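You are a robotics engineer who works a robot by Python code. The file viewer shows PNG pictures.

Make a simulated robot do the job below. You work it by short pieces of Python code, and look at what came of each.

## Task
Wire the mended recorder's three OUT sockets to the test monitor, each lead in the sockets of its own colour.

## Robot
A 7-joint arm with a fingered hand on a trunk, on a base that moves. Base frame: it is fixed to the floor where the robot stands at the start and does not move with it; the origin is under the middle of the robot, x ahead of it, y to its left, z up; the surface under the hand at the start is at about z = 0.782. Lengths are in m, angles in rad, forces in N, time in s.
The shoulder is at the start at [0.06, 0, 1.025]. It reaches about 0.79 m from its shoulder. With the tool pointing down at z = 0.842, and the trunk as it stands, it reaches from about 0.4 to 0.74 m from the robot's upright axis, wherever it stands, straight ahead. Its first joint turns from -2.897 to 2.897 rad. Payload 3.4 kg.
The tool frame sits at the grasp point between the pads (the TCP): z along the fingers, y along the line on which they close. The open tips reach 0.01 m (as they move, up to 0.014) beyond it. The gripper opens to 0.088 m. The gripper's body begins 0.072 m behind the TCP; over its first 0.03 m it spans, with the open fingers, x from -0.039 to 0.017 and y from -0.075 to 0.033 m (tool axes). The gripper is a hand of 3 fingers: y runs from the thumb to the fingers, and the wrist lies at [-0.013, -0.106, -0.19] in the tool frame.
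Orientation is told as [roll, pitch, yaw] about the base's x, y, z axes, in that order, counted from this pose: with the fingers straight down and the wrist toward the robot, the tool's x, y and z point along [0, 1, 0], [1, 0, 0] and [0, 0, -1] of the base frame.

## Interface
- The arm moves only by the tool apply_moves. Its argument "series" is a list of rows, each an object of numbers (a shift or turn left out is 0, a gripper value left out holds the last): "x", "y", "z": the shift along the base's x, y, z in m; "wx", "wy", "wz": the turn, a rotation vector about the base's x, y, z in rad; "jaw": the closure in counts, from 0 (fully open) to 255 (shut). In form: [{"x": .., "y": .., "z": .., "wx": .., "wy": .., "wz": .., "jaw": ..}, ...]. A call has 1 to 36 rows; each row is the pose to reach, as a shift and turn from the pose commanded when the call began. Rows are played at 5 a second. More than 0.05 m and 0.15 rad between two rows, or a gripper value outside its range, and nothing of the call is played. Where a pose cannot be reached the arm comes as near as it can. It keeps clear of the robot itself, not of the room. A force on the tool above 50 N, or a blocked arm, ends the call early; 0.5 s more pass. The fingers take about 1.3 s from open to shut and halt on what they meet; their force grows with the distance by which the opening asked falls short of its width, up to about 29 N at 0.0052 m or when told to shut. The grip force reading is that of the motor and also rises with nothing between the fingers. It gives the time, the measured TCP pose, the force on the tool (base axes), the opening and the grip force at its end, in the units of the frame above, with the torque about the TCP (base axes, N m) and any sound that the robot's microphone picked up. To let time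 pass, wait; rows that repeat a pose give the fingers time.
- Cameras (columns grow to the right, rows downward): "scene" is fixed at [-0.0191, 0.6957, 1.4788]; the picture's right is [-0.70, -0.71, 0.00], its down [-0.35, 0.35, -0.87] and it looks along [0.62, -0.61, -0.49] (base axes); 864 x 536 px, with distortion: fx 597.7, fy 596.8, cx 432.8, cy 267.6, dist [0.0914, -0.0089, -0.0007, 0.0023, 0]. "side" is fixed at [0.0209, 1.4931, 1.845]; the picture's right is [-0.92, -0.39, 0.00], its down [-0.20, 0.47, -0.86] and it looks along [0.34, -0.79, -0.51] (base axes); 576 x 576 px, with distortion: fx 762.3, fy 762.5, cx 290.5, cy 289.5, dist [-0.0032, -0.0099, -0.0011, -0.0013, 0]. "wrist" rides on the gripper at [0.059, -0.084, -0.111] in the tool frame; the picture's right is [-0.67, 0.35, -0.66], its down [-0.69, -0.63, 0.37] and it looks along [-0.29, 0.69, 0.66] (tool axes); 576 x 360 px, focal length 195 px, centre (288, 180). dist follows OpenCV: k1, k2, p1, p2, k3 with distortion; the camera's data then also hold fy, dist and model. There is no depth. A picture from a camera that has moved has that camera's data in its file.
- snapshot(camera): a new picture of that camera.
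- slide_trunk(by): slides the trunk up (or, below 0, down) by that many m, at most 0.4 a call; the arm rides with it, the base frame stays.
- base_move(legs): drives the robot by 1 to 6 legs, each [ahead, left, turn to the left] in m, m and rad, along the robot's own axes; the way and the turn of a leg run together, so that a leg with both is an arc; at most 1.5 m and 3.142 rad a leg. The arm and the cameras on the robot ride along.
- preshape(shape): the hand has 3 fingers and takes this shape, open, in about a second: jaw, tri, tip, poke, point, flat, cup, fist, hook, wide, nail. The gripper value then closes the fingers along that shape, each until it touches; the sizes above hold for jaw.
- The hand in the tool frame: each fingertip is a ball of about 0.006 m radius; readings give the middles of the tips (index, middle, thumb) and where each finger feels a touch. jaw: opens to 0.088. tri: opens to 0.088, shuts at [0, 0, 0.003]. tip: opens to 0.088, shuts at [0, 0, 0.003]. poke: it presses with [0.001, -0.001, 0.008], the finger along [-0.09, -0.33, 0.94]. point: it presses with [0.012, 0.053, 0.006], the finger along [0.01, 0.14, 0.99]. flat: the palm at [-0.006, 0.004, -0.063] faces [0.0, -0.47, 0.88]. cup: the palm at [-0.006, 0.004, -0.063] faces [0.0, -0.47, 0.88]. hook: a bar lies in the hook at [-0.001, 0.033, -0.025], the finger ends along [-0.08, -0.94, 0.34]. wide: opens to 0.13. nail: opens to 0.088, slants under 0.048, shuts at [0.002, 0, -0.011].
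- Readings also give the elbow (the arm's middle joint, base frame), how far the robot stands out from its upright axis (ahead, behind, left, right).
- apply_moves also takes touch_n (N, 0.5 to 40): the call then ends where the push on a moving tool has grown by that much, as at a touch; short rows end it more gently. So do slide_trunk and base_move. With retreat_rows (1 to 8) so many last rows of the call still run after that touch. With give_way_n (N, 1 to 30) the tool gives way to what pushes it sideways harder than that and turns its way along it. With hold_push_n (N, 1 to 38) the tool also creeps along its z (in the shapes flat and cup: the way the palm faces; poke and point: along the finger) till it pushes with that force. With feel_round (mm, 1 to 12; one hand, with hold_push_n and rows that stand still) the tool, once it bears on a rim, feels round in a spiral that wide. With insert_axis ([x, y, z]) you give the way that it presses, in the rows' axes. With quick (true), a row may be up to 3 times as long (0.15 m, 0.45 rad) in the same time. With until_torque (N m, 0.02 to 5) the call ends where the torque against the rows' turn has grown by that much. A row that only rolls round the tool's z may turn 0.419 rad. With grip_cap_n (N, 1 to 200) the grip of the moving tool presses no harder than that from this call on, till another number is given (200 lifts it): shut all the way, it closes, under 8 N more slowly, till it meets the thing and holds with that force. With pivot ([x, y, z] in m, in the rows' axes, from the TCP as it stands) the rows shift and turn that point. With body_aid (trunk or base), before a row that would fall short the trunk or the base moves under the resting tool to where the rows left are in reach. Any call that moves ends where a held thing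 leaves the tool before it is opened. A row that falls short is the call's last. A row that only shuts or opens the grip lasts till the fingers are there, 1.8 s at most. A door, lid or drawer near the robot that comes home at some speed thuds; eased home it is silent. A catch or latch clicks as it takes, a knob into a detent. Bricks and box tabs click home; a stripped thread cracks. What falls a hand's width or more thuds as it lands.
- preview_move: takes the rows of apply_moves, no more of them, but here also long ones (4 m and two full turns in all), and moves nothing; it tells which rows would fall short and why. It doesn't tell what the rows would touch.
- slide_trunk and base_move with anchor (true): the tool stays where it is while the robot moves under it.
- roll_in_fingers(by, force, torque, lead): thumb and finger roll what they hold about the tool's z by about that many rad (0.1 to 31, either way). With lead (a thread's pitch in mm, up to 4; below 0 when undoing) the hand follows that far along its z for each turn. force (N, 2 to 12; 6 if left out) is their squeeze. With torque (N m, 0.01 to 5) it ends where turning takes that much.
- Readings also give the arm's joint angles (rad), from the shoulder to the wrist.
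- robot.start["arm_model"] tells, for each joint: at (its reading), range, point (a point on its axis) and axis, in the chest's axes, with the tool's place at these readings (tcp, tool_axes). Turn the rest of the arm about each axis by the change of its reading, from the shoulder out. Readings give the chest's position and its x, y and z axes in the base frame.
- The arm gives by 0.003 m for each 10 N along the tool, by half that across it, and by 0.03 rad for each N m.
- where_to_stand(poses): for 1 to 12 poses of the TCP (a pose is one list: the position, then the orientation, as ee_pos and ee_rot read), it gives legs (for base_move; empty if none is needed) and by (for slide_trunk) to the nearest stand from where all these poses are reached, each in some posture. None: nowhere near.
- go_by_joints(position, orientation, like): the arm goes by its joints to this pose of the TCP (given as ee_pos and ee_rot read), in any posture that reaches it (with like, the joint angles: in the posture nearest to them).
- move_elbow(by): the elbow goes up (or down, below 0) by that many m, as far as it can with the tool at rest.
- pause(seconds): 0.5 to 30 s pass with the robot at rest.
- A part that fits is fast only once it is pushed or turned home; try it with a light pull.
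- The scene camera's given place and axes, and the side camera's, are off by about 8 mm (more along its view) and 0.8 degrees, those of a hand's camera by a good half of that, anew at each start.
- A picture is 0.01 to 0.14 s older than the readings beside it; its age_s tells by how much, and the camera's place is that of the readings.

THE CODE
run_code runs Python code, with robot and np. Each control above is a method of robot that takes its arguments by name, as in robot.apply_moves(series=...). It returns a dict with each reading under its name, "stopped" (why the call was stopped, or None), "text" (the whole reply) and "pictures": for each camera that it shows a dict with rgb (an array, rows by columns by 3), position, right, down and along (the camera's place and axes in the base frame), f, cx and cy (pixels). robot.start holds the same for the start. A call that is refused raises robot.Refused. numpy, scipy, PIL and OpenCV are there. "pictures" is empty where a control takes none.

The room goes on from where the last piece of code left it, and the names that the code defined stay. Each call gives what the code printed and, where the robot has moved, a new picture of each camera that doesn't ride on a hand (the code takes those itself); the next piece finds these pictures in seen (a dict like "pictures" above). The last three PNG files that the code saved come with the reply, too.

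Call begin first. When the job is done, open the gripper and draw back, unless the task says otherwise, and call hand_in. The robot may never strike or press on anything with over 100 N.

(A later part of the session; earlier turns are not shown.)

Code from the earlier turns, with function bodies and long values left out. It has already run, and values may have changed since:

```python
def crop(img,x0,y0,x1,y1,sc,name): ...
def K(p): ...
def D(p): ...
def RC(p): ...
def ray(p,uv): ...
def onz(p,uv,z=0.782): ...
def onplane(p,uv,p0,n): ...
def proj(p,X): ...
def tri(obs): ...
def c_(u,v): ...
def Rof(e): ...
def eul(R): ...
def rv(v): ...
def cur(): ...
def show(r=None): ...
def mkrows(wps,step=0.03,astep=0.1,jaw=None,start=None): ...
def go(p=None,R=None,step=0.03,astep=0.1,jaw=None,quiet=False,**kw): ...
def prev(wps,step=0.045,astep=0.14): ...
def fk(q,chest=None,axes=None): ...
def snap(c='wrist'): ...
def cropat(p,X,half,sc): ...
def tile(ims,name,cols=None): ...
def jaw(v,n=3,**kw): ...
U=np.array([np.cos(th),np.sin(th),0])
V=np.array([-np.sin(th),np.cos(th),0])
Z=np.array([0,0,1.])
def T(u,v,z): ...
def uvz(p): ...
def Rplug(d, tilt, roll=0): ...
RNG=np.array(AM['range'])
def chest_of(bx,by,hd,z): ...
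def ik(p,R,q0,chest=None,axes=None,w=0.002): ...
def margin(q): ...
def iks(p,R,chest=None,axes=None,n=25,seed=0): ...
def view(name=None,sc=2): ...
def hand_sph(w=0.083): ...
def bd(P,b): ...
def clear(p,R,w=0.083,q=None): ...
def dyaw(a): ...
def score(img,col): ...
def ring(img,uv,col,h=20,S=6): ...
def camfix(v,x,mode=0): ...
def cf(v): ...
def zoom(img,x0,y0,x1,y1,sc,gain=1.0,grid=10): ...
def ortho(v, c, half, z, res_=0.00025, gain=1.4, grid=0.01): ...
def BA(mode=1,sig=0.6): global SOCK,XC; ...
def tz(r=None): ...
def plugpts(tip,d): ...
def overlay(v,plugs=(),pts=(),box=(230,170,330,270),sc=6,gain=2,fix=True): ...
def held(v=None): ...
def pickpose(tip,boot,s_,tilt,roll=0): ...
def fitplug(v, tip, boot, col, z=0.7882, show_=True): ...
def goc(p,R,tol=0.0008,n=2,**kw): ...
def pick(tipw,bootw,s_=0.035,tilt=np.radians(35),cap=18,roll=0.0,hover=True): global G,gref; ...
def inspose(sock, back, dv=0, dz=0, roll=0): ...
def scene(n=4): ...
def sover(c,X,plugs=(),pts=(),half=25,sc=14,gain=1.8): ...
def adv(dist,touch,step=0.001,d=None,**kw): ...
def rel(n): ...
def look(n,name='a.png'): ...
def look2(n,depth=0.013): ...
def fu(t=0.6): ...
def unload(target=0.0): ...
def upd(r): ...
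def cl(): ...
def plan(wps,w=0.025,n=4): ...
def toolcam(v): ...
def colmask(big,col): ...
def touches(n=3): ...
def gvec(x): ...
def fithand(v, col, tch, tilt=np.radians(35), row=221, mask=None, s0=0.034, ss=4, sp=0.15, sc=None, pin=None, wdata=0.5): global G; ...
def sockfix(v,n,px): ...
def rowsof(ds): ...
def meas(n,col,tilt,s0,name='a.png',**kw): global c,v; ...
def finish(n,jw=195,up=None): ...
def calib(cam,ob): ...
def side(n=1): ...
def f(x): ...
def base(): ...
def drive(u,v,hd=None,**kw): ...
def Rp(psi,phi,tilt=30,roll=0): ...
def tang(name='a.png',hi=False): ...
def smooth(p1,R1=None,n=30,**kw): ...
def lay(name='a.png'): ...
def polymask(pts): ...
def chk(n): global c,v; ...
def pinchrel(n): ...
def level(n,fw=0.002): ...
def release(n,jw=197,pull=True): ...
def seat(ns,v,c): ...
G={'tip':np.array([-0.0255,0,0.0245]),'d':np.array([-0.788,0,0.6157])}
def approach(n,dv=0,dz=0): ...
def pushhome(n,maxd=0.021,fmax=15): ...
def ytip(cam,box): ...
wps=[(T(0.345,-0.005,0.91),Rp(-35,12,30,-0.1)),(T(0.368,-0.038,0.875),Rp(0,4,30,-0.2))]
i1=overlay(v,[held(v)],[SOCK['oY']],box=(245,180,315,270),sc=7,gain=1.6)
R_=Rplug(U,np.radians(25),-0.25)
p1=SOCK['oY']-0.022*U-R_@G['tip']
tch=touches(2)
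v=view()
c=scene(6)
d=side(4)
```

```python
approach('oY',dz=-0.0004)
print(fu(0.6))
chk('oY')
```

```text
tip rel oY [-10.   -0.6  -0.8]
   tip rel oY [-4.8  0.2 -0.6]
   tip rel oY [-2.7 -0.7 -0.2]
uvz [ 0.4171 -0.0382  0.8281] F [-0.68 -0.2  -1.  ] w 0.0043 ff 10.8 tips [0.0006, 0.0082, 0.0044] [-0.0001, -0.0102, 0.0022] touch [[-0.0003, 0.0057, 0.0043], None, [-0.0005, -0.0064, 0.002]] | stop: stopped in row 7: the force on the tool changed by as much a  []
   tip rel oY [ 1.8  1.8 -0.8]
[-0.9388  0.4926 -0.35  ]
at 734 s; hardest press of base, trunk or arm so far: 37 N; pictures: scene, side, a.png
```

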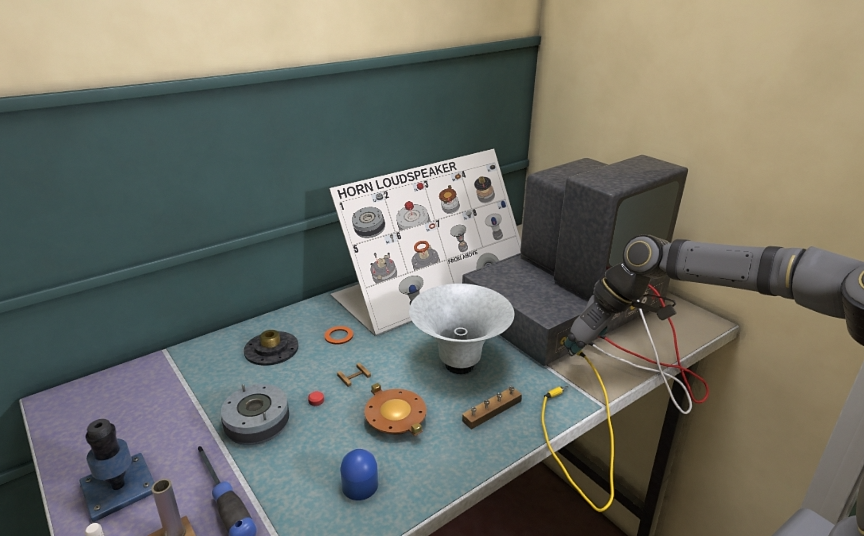

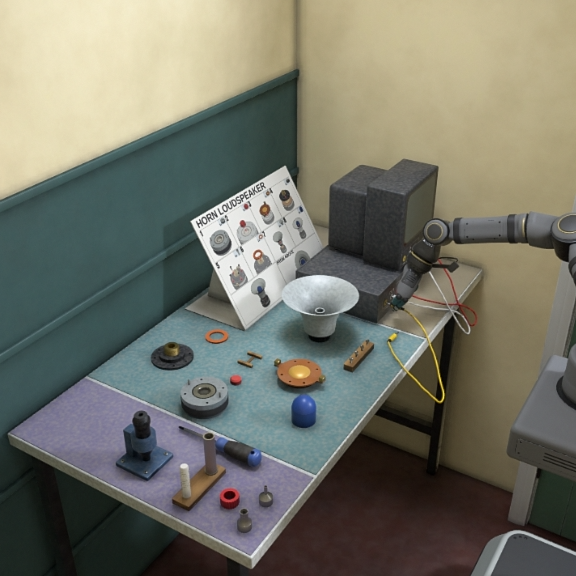

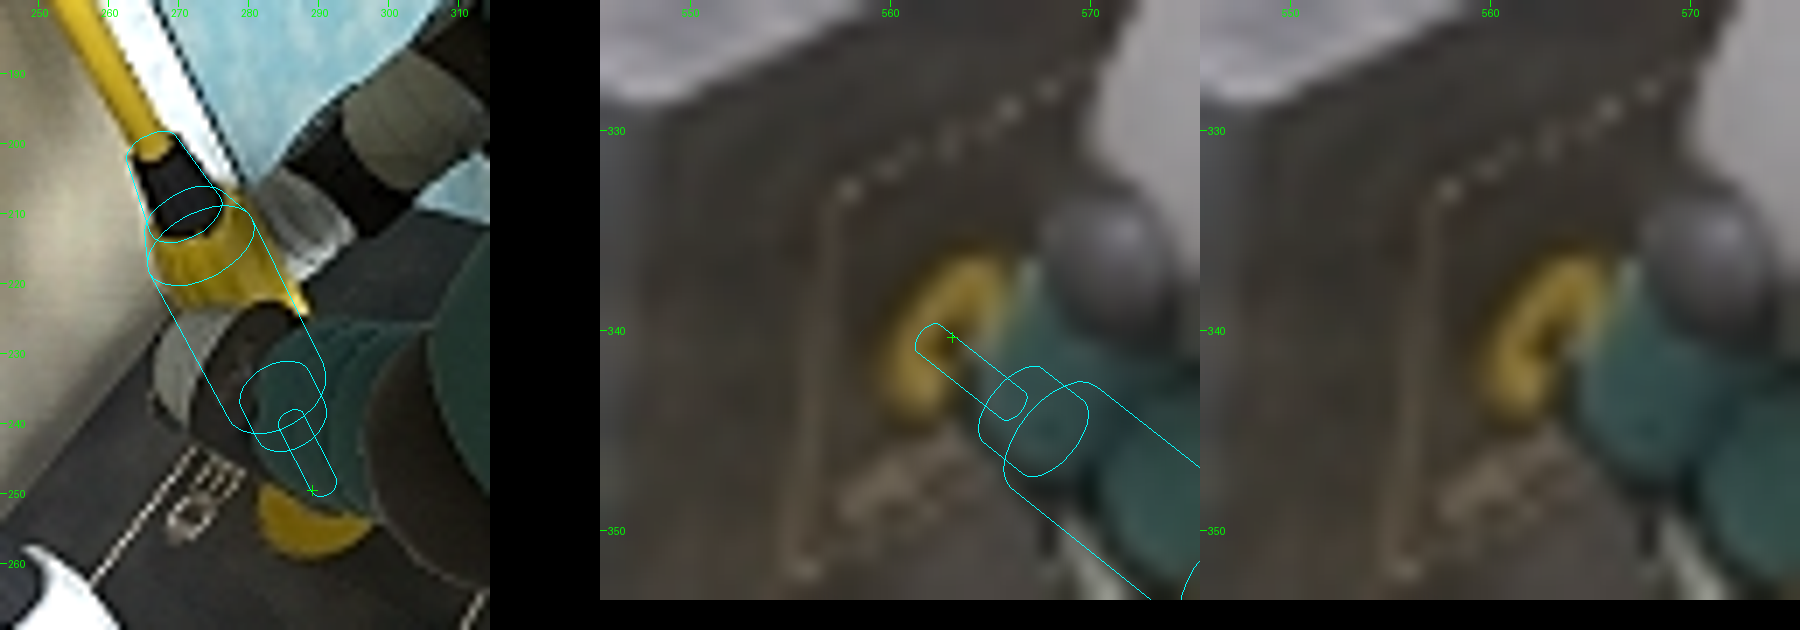

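```python
r=upd(robot.apply_moves(series=rowsof([(0.0003*j,-0.0005*j,0.0001*j) for j in range(1,5)]),touch_n=3.0));tz();rel('oY');print(fu(0.6))
r=upd(robot.apply_moves(series=rowsof([(0.0007*j,-0.0001*j,0) for j in range(1,4)]),touch_n=2.5));tz();rel('oY');print(fu(0.6))
chk('oY')
```

```text
uvz [ 0.4171 -0.0422  0.8292] F [-0.31  0.06  0.  ] w 0.004 ff 7.9 tips [0.0013, 0.0091, 0.004] [-0.0001, -0.0102, 0.0022] touch [[0.0001, 0.0048, 0.0044], None, [-0.0008, -0.0063, 0.0037]] | stop:   []
   tip rel oY [ 1.8 -2.1  0.3]
[-0.2841  0.3636 -0.25  ]
uvz [ 0.4201 -0.0419  0.8306] F [-0.81 -0.01 -1.1 ] w 0.004 ff 9.0 tips [0.0013, 0.0091, 0.004] [-0.0001, -0.0102, 0.0022] touch [[0.0, 0.0049, 0.0035], None, [-0.0007, -0.0053, 0.003]] | stop:   []
   tip rel oY [ 4.8 -1.8  1.6]
[-0.891  -0.0561 -0.14  ]
at 737 s; hardest press of base, trunk or arm so far: 37 N; pictures: scene, side, a.png
```

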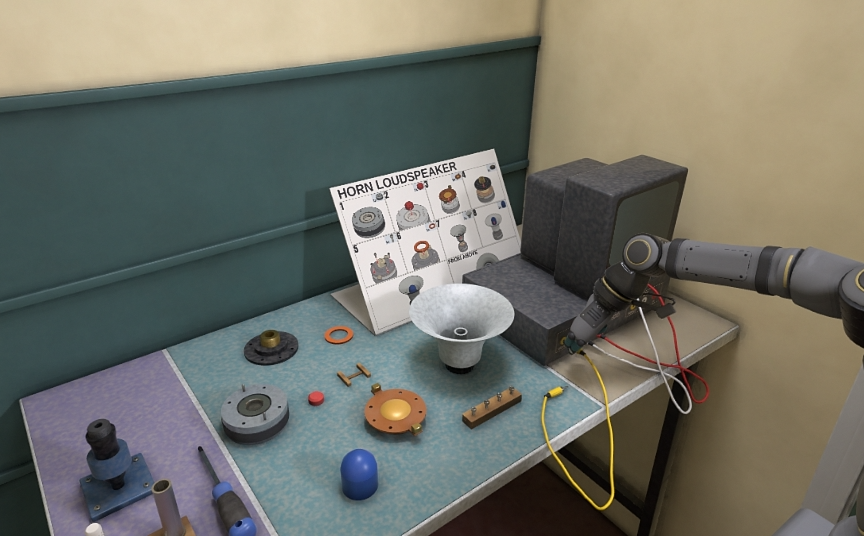

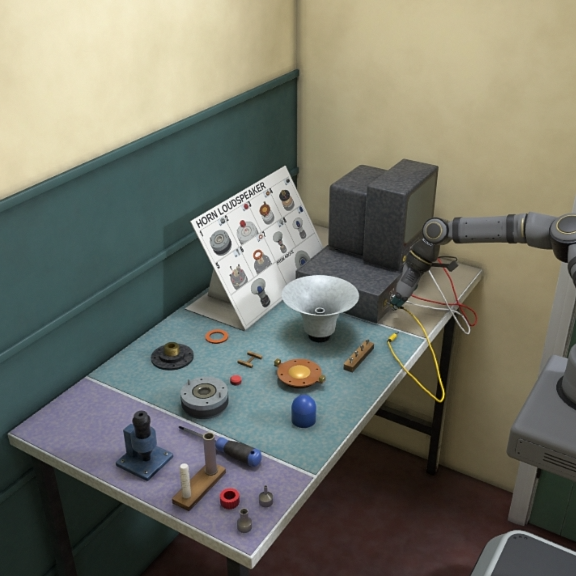

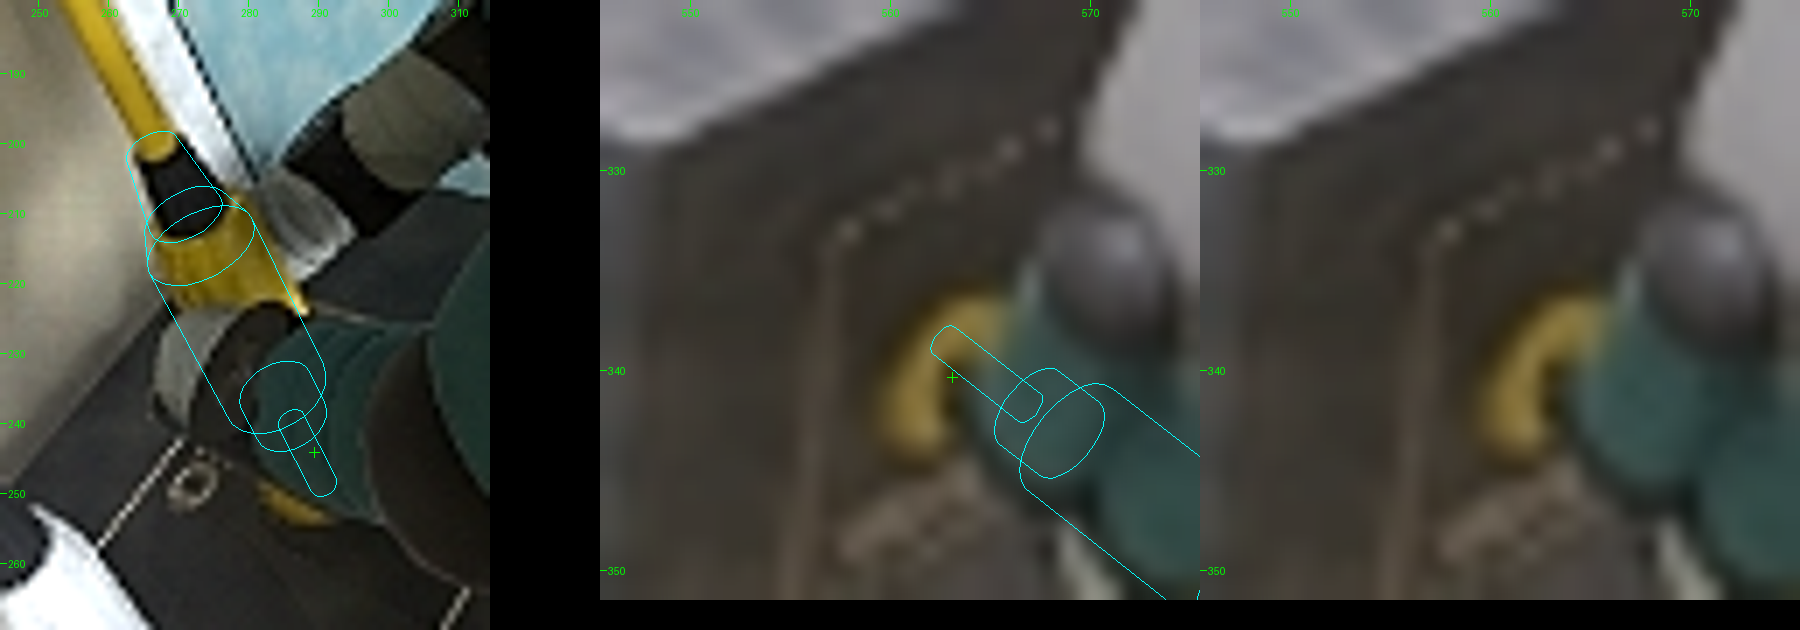

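```python
level('oY',fw=0.0008)
G={'tip':cur()[1].T@(0.0315*U)+np.array([0.0005,-0.0003,0.0036]),'d':cur()[1].T@U}
ok=pushhome('oY');print(ok)
chk('oY')
```

```text
   pinch rel [-27.5   0.2  -0.3]
   depth 4.0 F [-1.1  0.5 -0.3] pinch [-27.5   0.2  -0.3]
   depth 7.7 F [-2.6  0.1 -0.1] pinch [-23.8   2.1  -0.9]
   depth 10.0 F [-7.5  1.1 -0.8] pinch [-21.3   0.4  -0.6]
   depth 13.4 F [-10.9   1.9  -0.8] pinch [-18.    0.6  -0. ]
  !! heard: snap
uvz [ 0.4321 -0.0421  0.8306] F [-9.88  2.73  0.4 ] w 0.0034 ff 17.8 tips [0.0012, 0.0069, 0.0039] [0.0009, -0.0086, 0.0022] touch [[0.0015, 0.0053, 0.0038], None, [0.0006, -0.0064, 0.0021]] | stop:   ['heard: snap']
   tip rel oY [15.9  0.2 -0.6]
True
at 744 s; hardest press of base, trunk or arm so far: 37 N; pictures: scene, side, a.png
```

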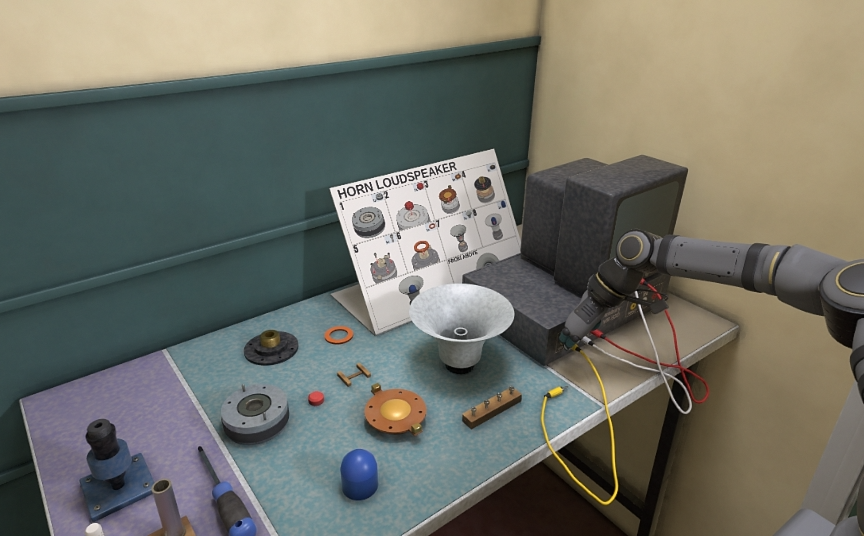

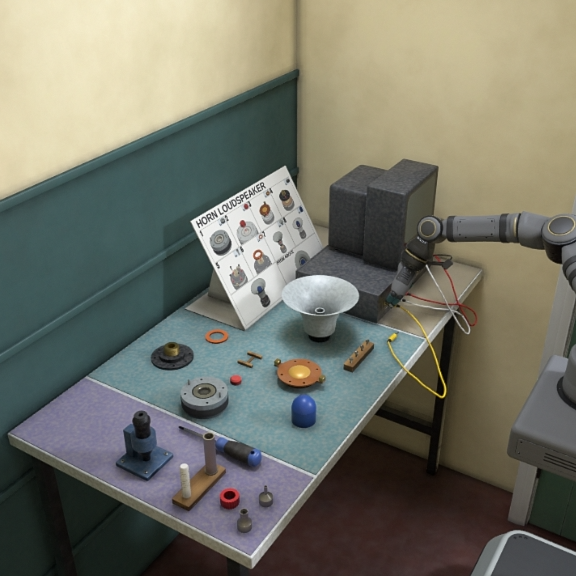

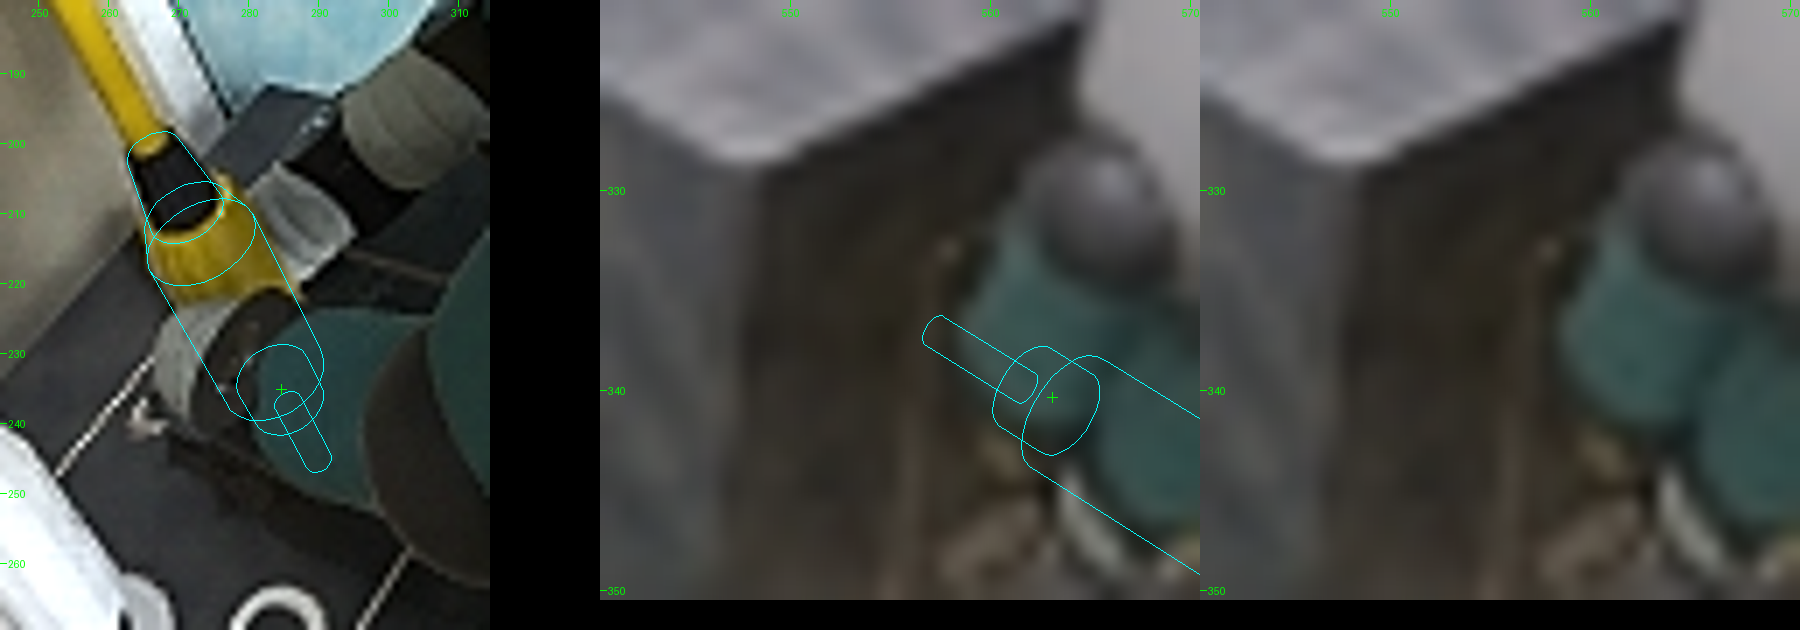

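```python
release('oY')
r=go(T(0.375,-0.005,0.89),Rplug(U,np.radians(28),-0.2),step=0.008,quiet=True,touch_n=4);tz();cl()
jaw(180,2)
v=view('b.png');c=scene(4)
seat(['oY','oW','oR'],v,c)
```

```text
unloaded 0.3083906468945783 [ 0.4301 -0.0425  0.8299]
unloaded 2.535054969218944 [ 0.4305 -0.0435  0.8294]
   tip rel oY [14.3 -1.2 -1.6]
uvz [ 0.4305 -0.0451  0.83  ] F [0.31 0.6  0.03] w 0.0195 ff 0.2 tips [0.0002, 0.0171, 0.0043] [0.001, -0.0162, 0.0026] touch None | stop:   []
uvz [ 0.4147 -0.0368  0.8607] F [0.28 0.14 0.2 ] w 0.0195 ff 0.0 tips [0.0002, 0.0171, 0.0043] [0.001, -0.0162, 0.0026] touch None | stop:   []
uvz [ 0.3761 -0.0053  0.8889] F [ 0.3   0.04 -0.6 ] w 0.0195 ff 0.1 tips [0.0002, 0.0171, 0.0043] [0.001, -0.0162, 0.0026] touch None | stop:   []
  clear {} q [-1.808, -1.068, -1.826, 1.648, -0.553, 0.874, -1.857] elbow [-0.005 -0.096  1.146]
at 760 s; hardest press of base, trunk or arm so far: 37 N; pictures: scene, side, b.png, a.png
```

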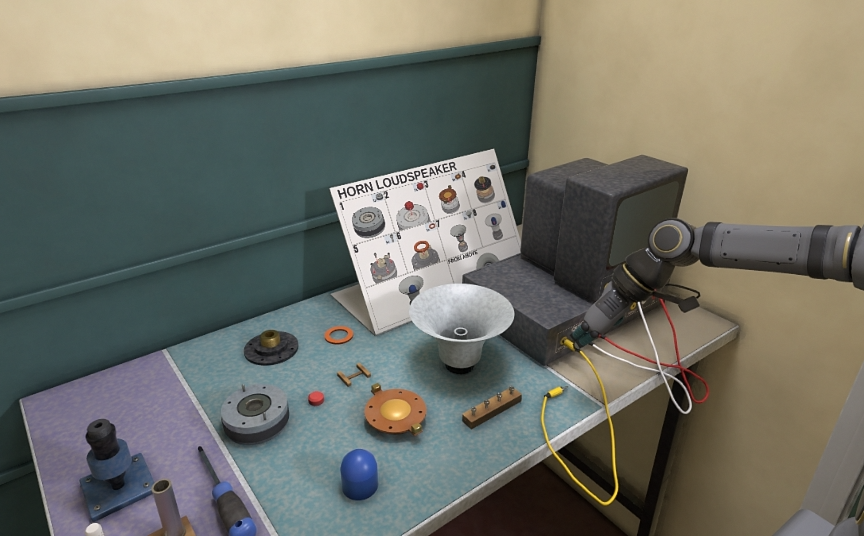

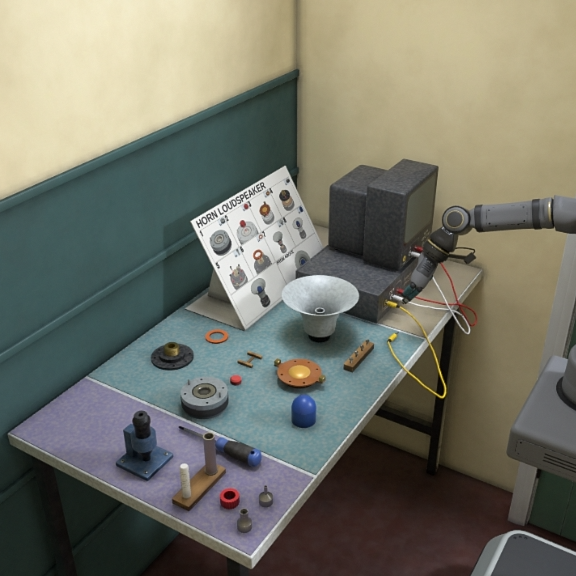

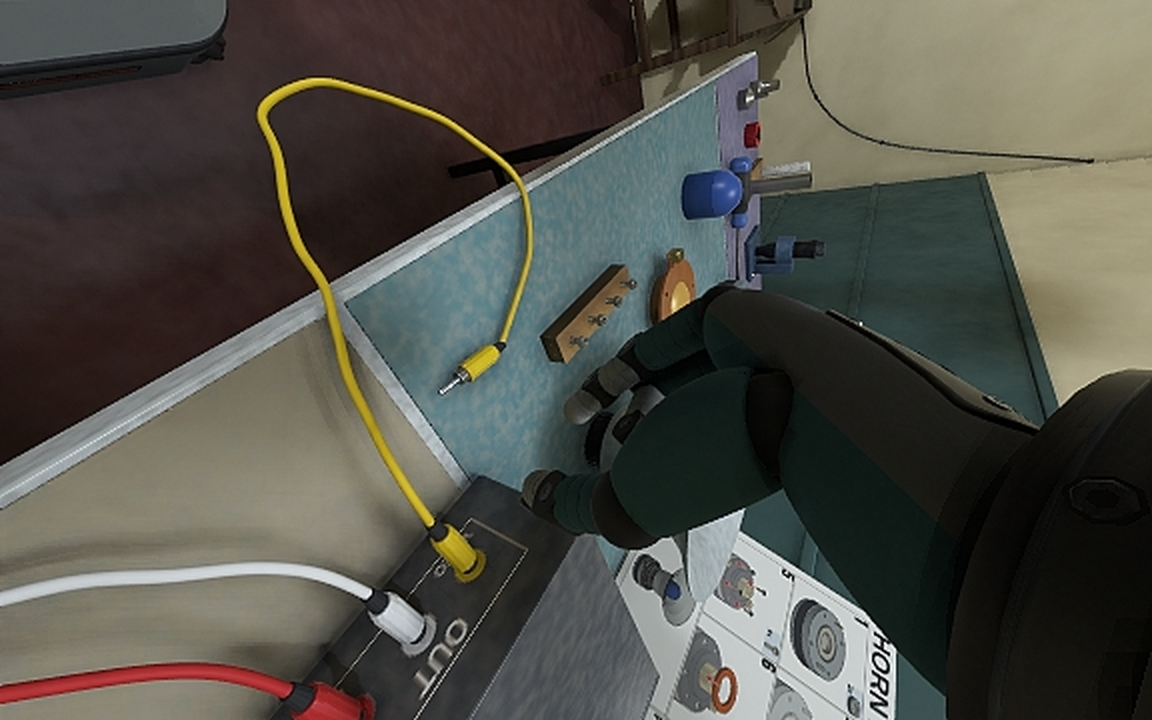

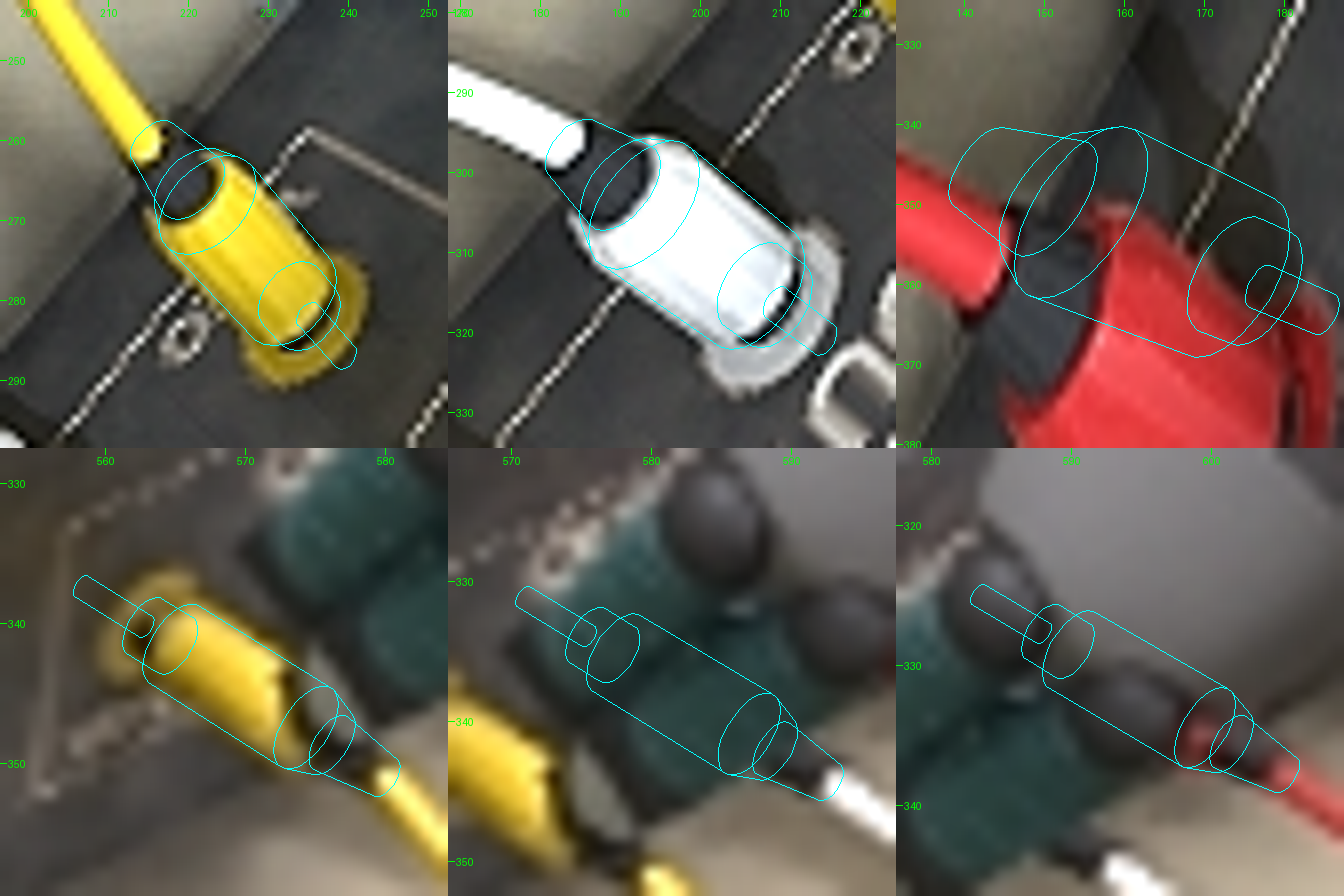

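```python
d=side()
X,res=tri([(c,np.array((607,503))),(d,np.array((441,397)))]);print('loop',uvz(X),res)
tipY=onz(cf(v),(219.5,196.5),0.7882);bootY=onz(cf(v),(252,172),0.7882)
tipY,bootY=fitplug(v,tipY,bootY,'Y');print(uvz(tipY),uvz(bootY))
drive(-0.08,0.122,anchor=True);tz();cl()
wps=[(T(0.365,0.02,0.90),Rp(-40,0,25,-0.1)),(T(0.37,0.03,0.87),Rplug(-V,0.3))]
plan(wps);print(robot.preview_move(series=mkrows(wps,0.05,0.15))['text'][:300])
```

```text
loop [0.2336 0.0781 0.6975] [array([-0.2, -0.4]), array([0.1, 0.2])]
[0.3857 0.014  0.7882] [0.3953 0.0661 0.7882]
  base [-0.081  0.118] -0.152 chest [-0.08   0.12   1.026] stop None
uvz [ 0.3763 -0.0057  0.8889] F [ 0.45 -0.34 -0.2 ] w 0.0234 ff 0.0 tips [0.0004, 0.0181, 0.0043] [0.0001, -0.0192, 0.0036] touch None | stop:   []
  clear {} q [-1.503, -1.002, -1.712, 1.963, -0.538, 0.813, -1.876] elbow [-0.004 -0.107  1.162]
  plan q [-1.4  -0.52 -1.68  2.27 -0.28  0.28 -1.24] err 0.0 margin 0.3 elbow [-0.01 -0.02  1.25]
  plan q [-1.81 -0.39 -1.9   2.35  1.36 -0.45 -1.88] err 0.0 margin 0.22 elbow [0.04 0.02 1.26]
  plan clear {'horn': (0.035, 4), 'rec': (0.053, 2)}
every row is in reach
fingertips at the last pose, as now bent (base frame): [[0.388, -0.025, 0.866], [0.368, -0.016, 0.91], [0.352, -0.02, 0.867]]
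at 762 s; hardest press of base, trunk or arm so far: 37 N; pictures: scene, side
```

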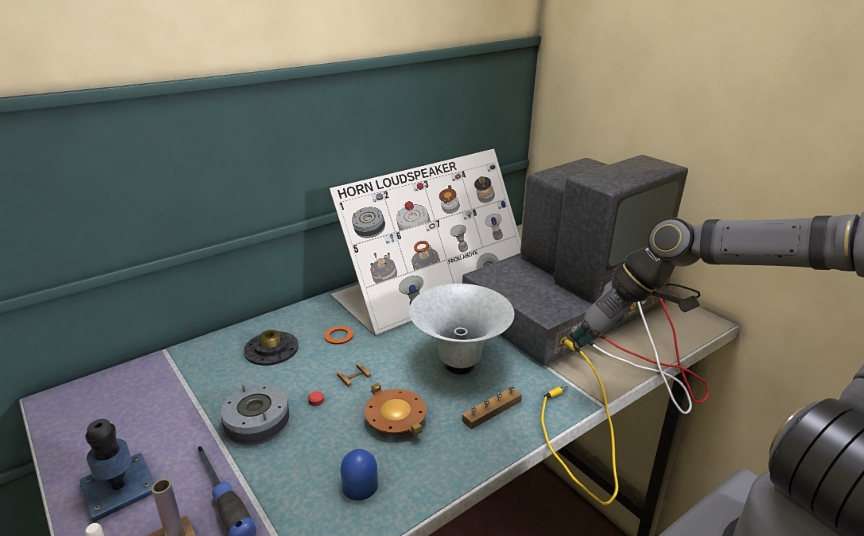

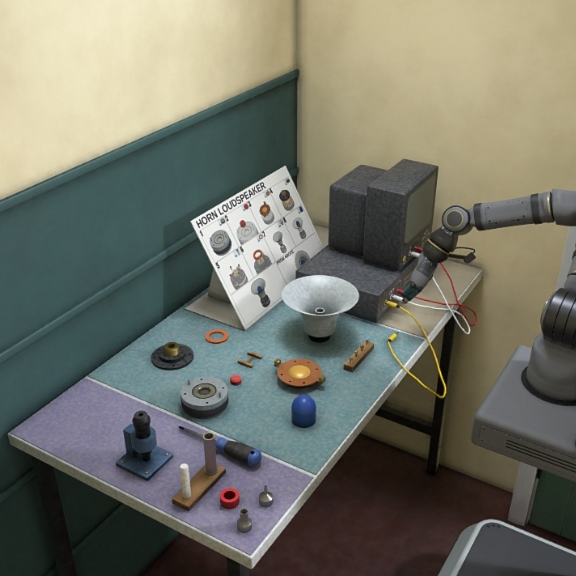

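```python
print(RNG.T)
for w_ in wps:
    r=go(*w_,step=0.015,astep=0.06,quiet=True);tz();cl()
v=view('b.png')
tipY,bootY=fitplug(v,tipY,bootY,'Y');print(uvz(tipY),uvz(bootY))
dY=(tipY-bootY)/0.053
m=proj(cf(v),(tipY+bootY)/2)[0].astype(int)
tile([overlay(v,[(tipY,dY)],box=(m[0]-45,m[1]-45,m[0]+45,m[1]+45),sc=7,gain=1.3),ortho(cf(v),(0.385,0.06),0.08,0.7882)],'a.png')
p_,R_,dY=pickpose(tipY,bootY,0.035,np.radians(38))
plan([(p_+0.03*Z-0.025*U,R_),(p_+0.016*Z,R_),(p_,R_)])
```

```text
[[-2.8623 -1.4661 -2.5656  0.0349 -2.8623 -2.0071 -3.002 ]
 [ 2.8623  2.0595  2.5656  2.5656  2.8623  2.0071  3.002 ]]
uvz [0.3633 0.0205 0.9002] F [ 0.23  0.54 -0.2 ] w 0.0234 ff 0.1 tips [0.0004, 0.0181, 0.0043] [0.0001, -0.0192, 0.0036] touch None | stop:   []
  clear {} q [-1.382, -0.541, -1.663, 2.271, -0.342, 0.288, -1.199] elbow [-0.012 -0.021  1.248]
uvz [0.3708 0.0299 0.8709] F [-1.27  0.42  0.1 ] w 0.0233 ff 0.0 tips [0.0004, 0.0181, 0.0043] [0.0001, -0.0192, 0.0036] touch None | stop:   []
  clear {'rec': (0.053, 2), 'horn': (0.034, 4)} q [-1.714, -0.511, -1.785, 2.344, -1.799, 0.548, 1.21] elbow [ 0.031 -0.006  1.25 ]
[0.3874 0.008  0.7882] [0.3912 0.0609 0.7882]
  plan q [-2.18 -0.91 -2.01  2.33 -2.16  1.31  1.39] err 0.0001 margin 0.24 elbow [ 0.13 -0.04  1.17]
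  plan q [-2.24 -1.   -2.06  2.21 -2.21  1.32  1.35] err 0.0 margin 0.35 elbow [ 0.15 -0.04  1.15]
  plan q [-2.27 -1.04 -2.1   2.2  -2.25  1.32  1.38] err 0.0 margin 0.37 elbow [ 0.15 -0.04  1.14]
  plan clear {'rec': (0.043, 0), 'horn': (0.016, 7), 'table': (-0.002, 0), 'strip': (0.012, 7)}
at 769 s; hardest press of base, trunk or arm so far: 37 N; pictures: scene, side, b.png, a.png
```

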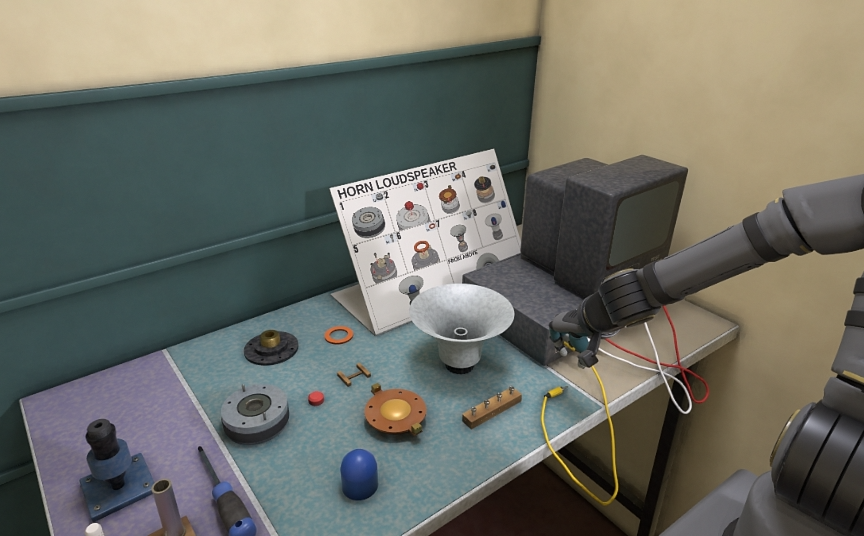

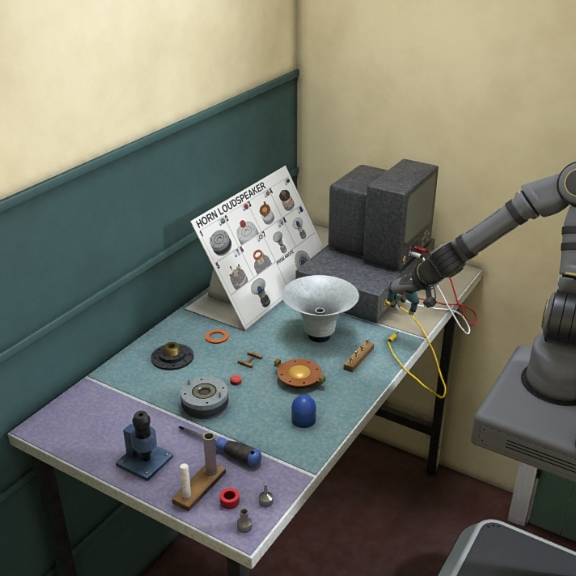

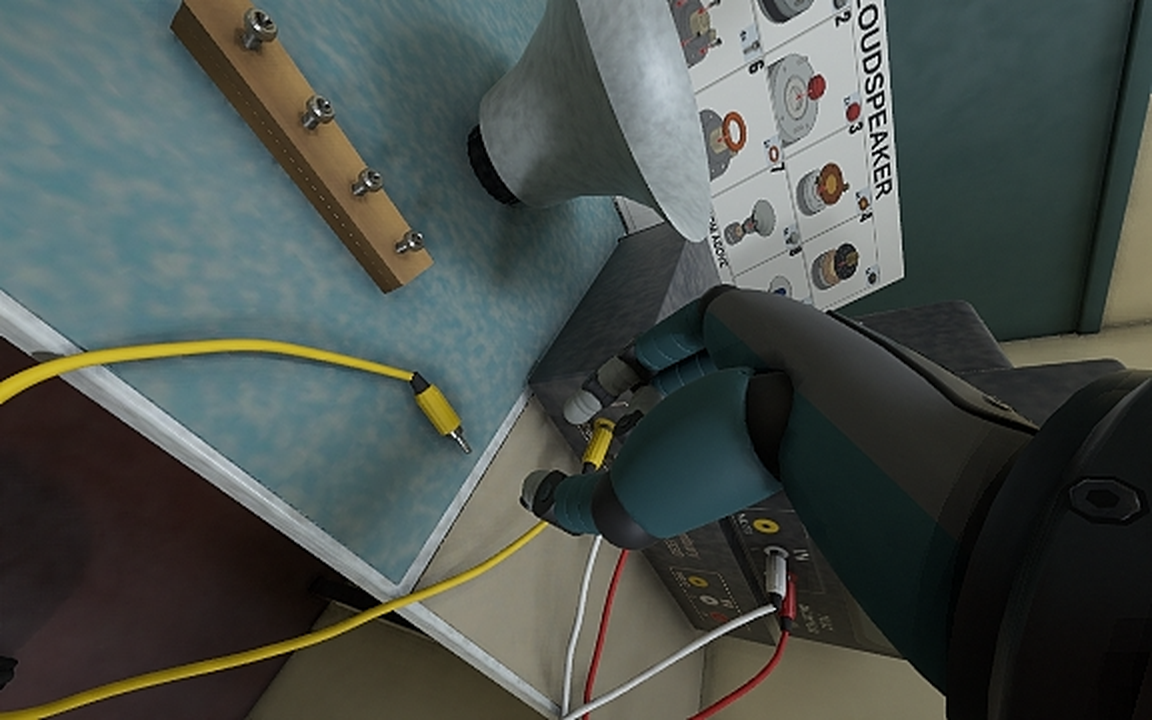

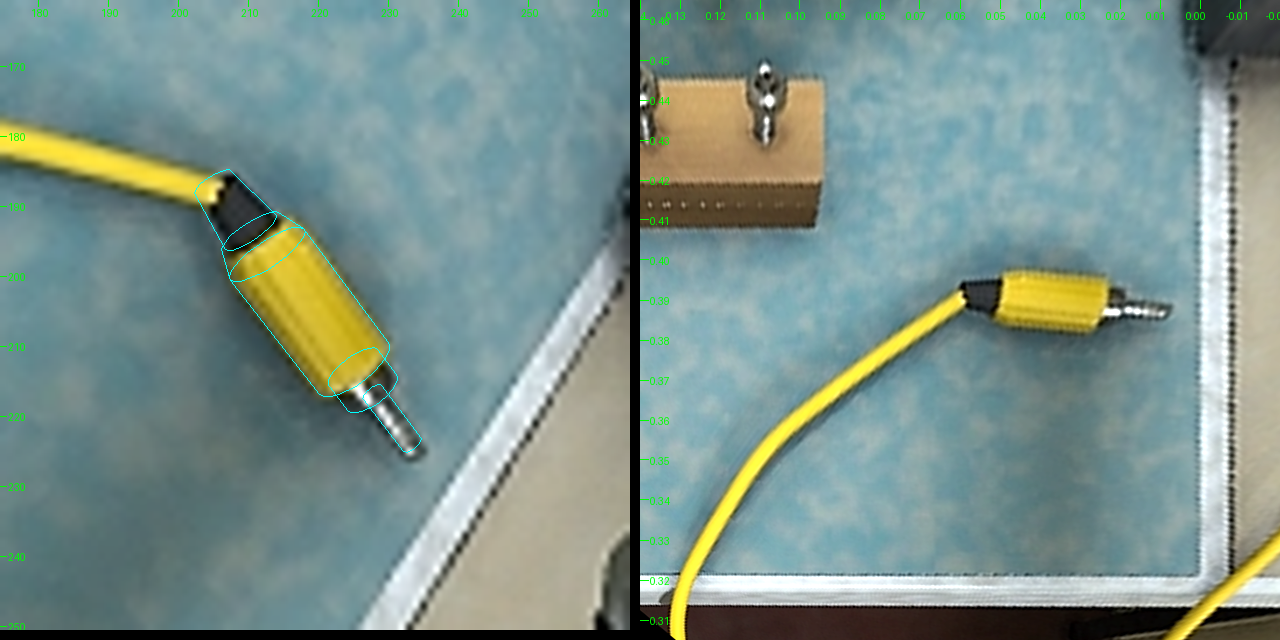

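```python
r=go(p_+0.035*Z-0.025*U,R_,step=0.01,astep=0.05,quiet=True);tz();cl()
r=goc(p_+0.017*Z,R_,step=0.004,touch_n=2.5);tz();cl()
v=view('b.png');t2,b2=fitplug(v,tipY,bootY,'Y');print(uvz(t2),uvz(b2))
if not r['stopped'] and np.linalg.norm(t2-tipY)<0.004:
    tipY=(tipY+t2)/2;bootY=(bootY+b2)/2;dY=(tipY-bootY)/np.linalg.norm(tipY-bootY)
    ims=pick(tipY+0.0005*dY,bootY,s_=0.035,tilt=np.radians(38),cap=18,hover=False)
    tile(ims,'a.png')
```

```text
uvz [0.3648 0.0434 0.8217] F [ 0.    0.71 -1.3 ] w 0.0233 ff 0.1 tips [0.0004, 0.0181, 0.0043] [0.0001, -0.0192, 0.0036] touch None | stop:   []
  clear {'table': (0.031, 0), 'horn': (0.038, 7), 'strip': (0.037, 4)} q [-2.288, -0.735, -2.124, 2.33, -2.075, 1.166, 1.464] elbow [ 0.126 -0.003  1.21 ]
uvz [0.3903 0.0432 0.8051] F [ 0.18 -0.58 -0.6 ] w 0.0233 ff 0.0 tips [0.0004, 0.0181, 0.0043] [0.0001, -0.0192, 0.0036] touch None | stop:   []
  clear {'table': (0.015, 0), 'rec': (0.044, 0), 'horn': (0.016, 7), 'strip': (0.025, 4)} q [-2.358, -0.841, -2.19, 2.22, -2.122, 1.183, 1.44] elbow [ 0.146 -0.006  1.187]
[0.3923 0.0058 0.7882] [0.3924 0.0588 0.7882]
at 774 s; hardest press of base, trunk or arm so far: 37 N; pictures: scene, side, b.png
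```

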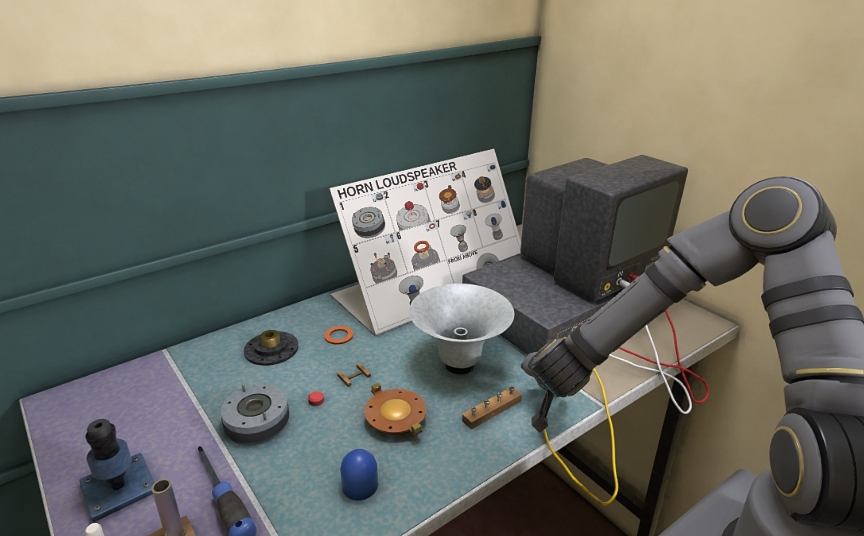

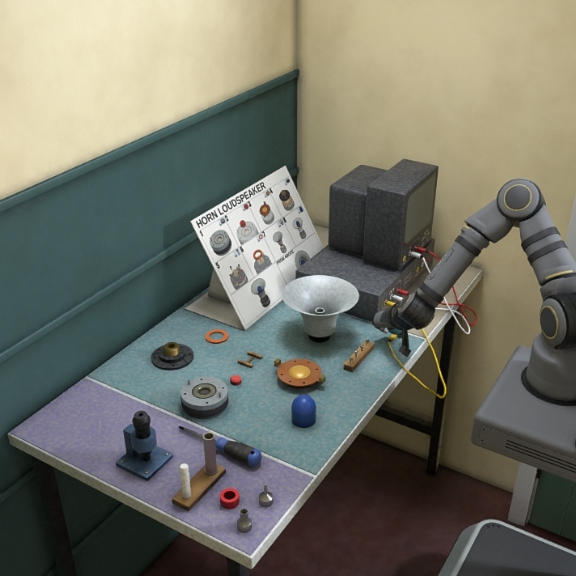

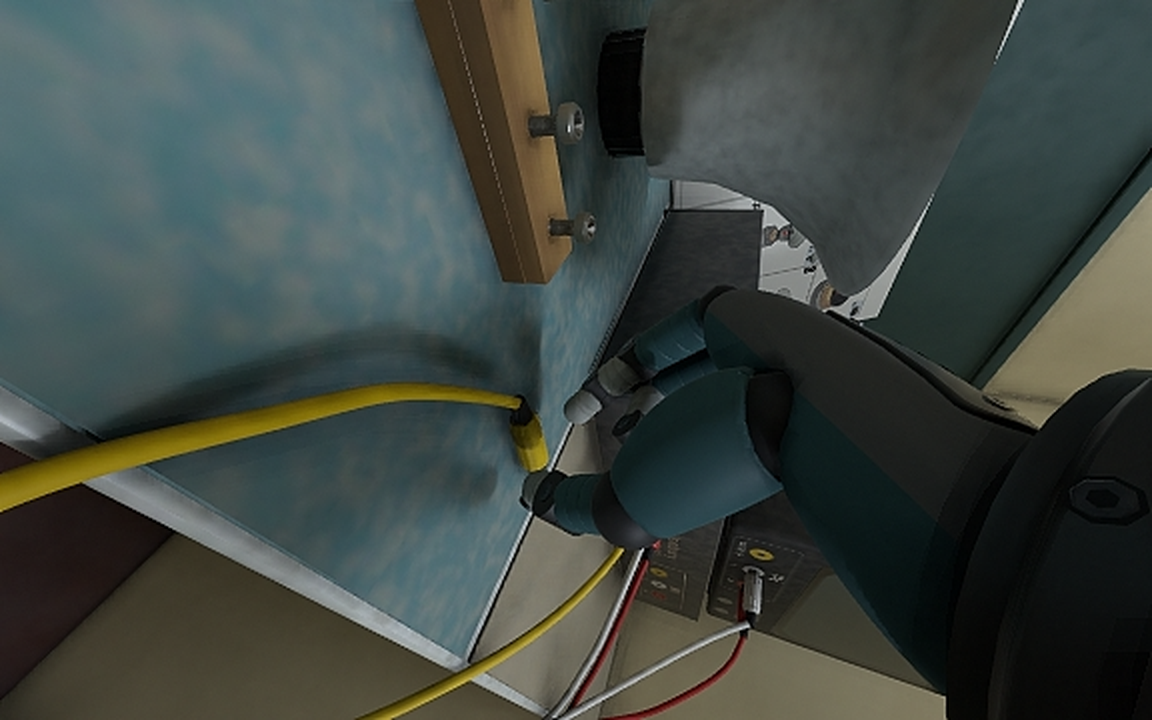

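```python
i0=overlay(v,[(tipY+0.0017*Z-0.0008*U+0.0008*V,dY)])
ims=pick(tipY+0.0005*dY-0.0005*U+0.0005*V,bootY-0.0005*U+0.0005*V,s_=0.035,tilt=np.radians(38),cap=18,hover=False)
tile([i0]+ims,'a.png')
```

```text
uvz [0.3906 0.0419 0.7994] F [ 0.14 -0.28 -0.7 ] w 0.0233 ff 0.1 tips [0.0004, 0.0181, 0.0043] [0.0001, -0.0192, 0.0036] touch None | stop:   []
uvz [0.389  0.0419 0.7913] F [ 0.45 -1.05  0.5 ] w 0.0239 ff 0.0 tips [0.0001, 0.0185, 0.0038] [0.0005, -0.0183, 0.0018] touch [[0.0022, 0.0201, 0.0108], None, None] | stop: stopped in row 11: the force on the tool changed by as much   []
uvz [0.3905 0.0408 0.7918] F [ 0.18 -0.13  0.73] w 0.0078 ff 4.5 tips [0.0007, 0.01, 0.0031] [-0.0003, -0.0106, 0.0014] touch [[0.0013, 0.0073, 0.0045], None, [-0.0005, -0.0051, 0.0026]] | stop:   []
uvz [0.3906 0.0406 0.7922] F [-0.24 -0.02  0.33] w 0.0071 ff 8.1 tips [0.0011, 0.0094, 0.0034] [0.0006, -0.0088, 0.0016] touch [[0.0006, 0.007, 0.0043], None, [-0.0007, -0.0053, 0.0022]] | stop:   []
{'tip': array([-0.0233, -0.0015,  0.0234]), 'd': array([-0.7863, -0.0037,  0.6178])}
at 782 s; hardest press of base, trunk or arm so far: 37 N; pictures: scene, side, a.png
```

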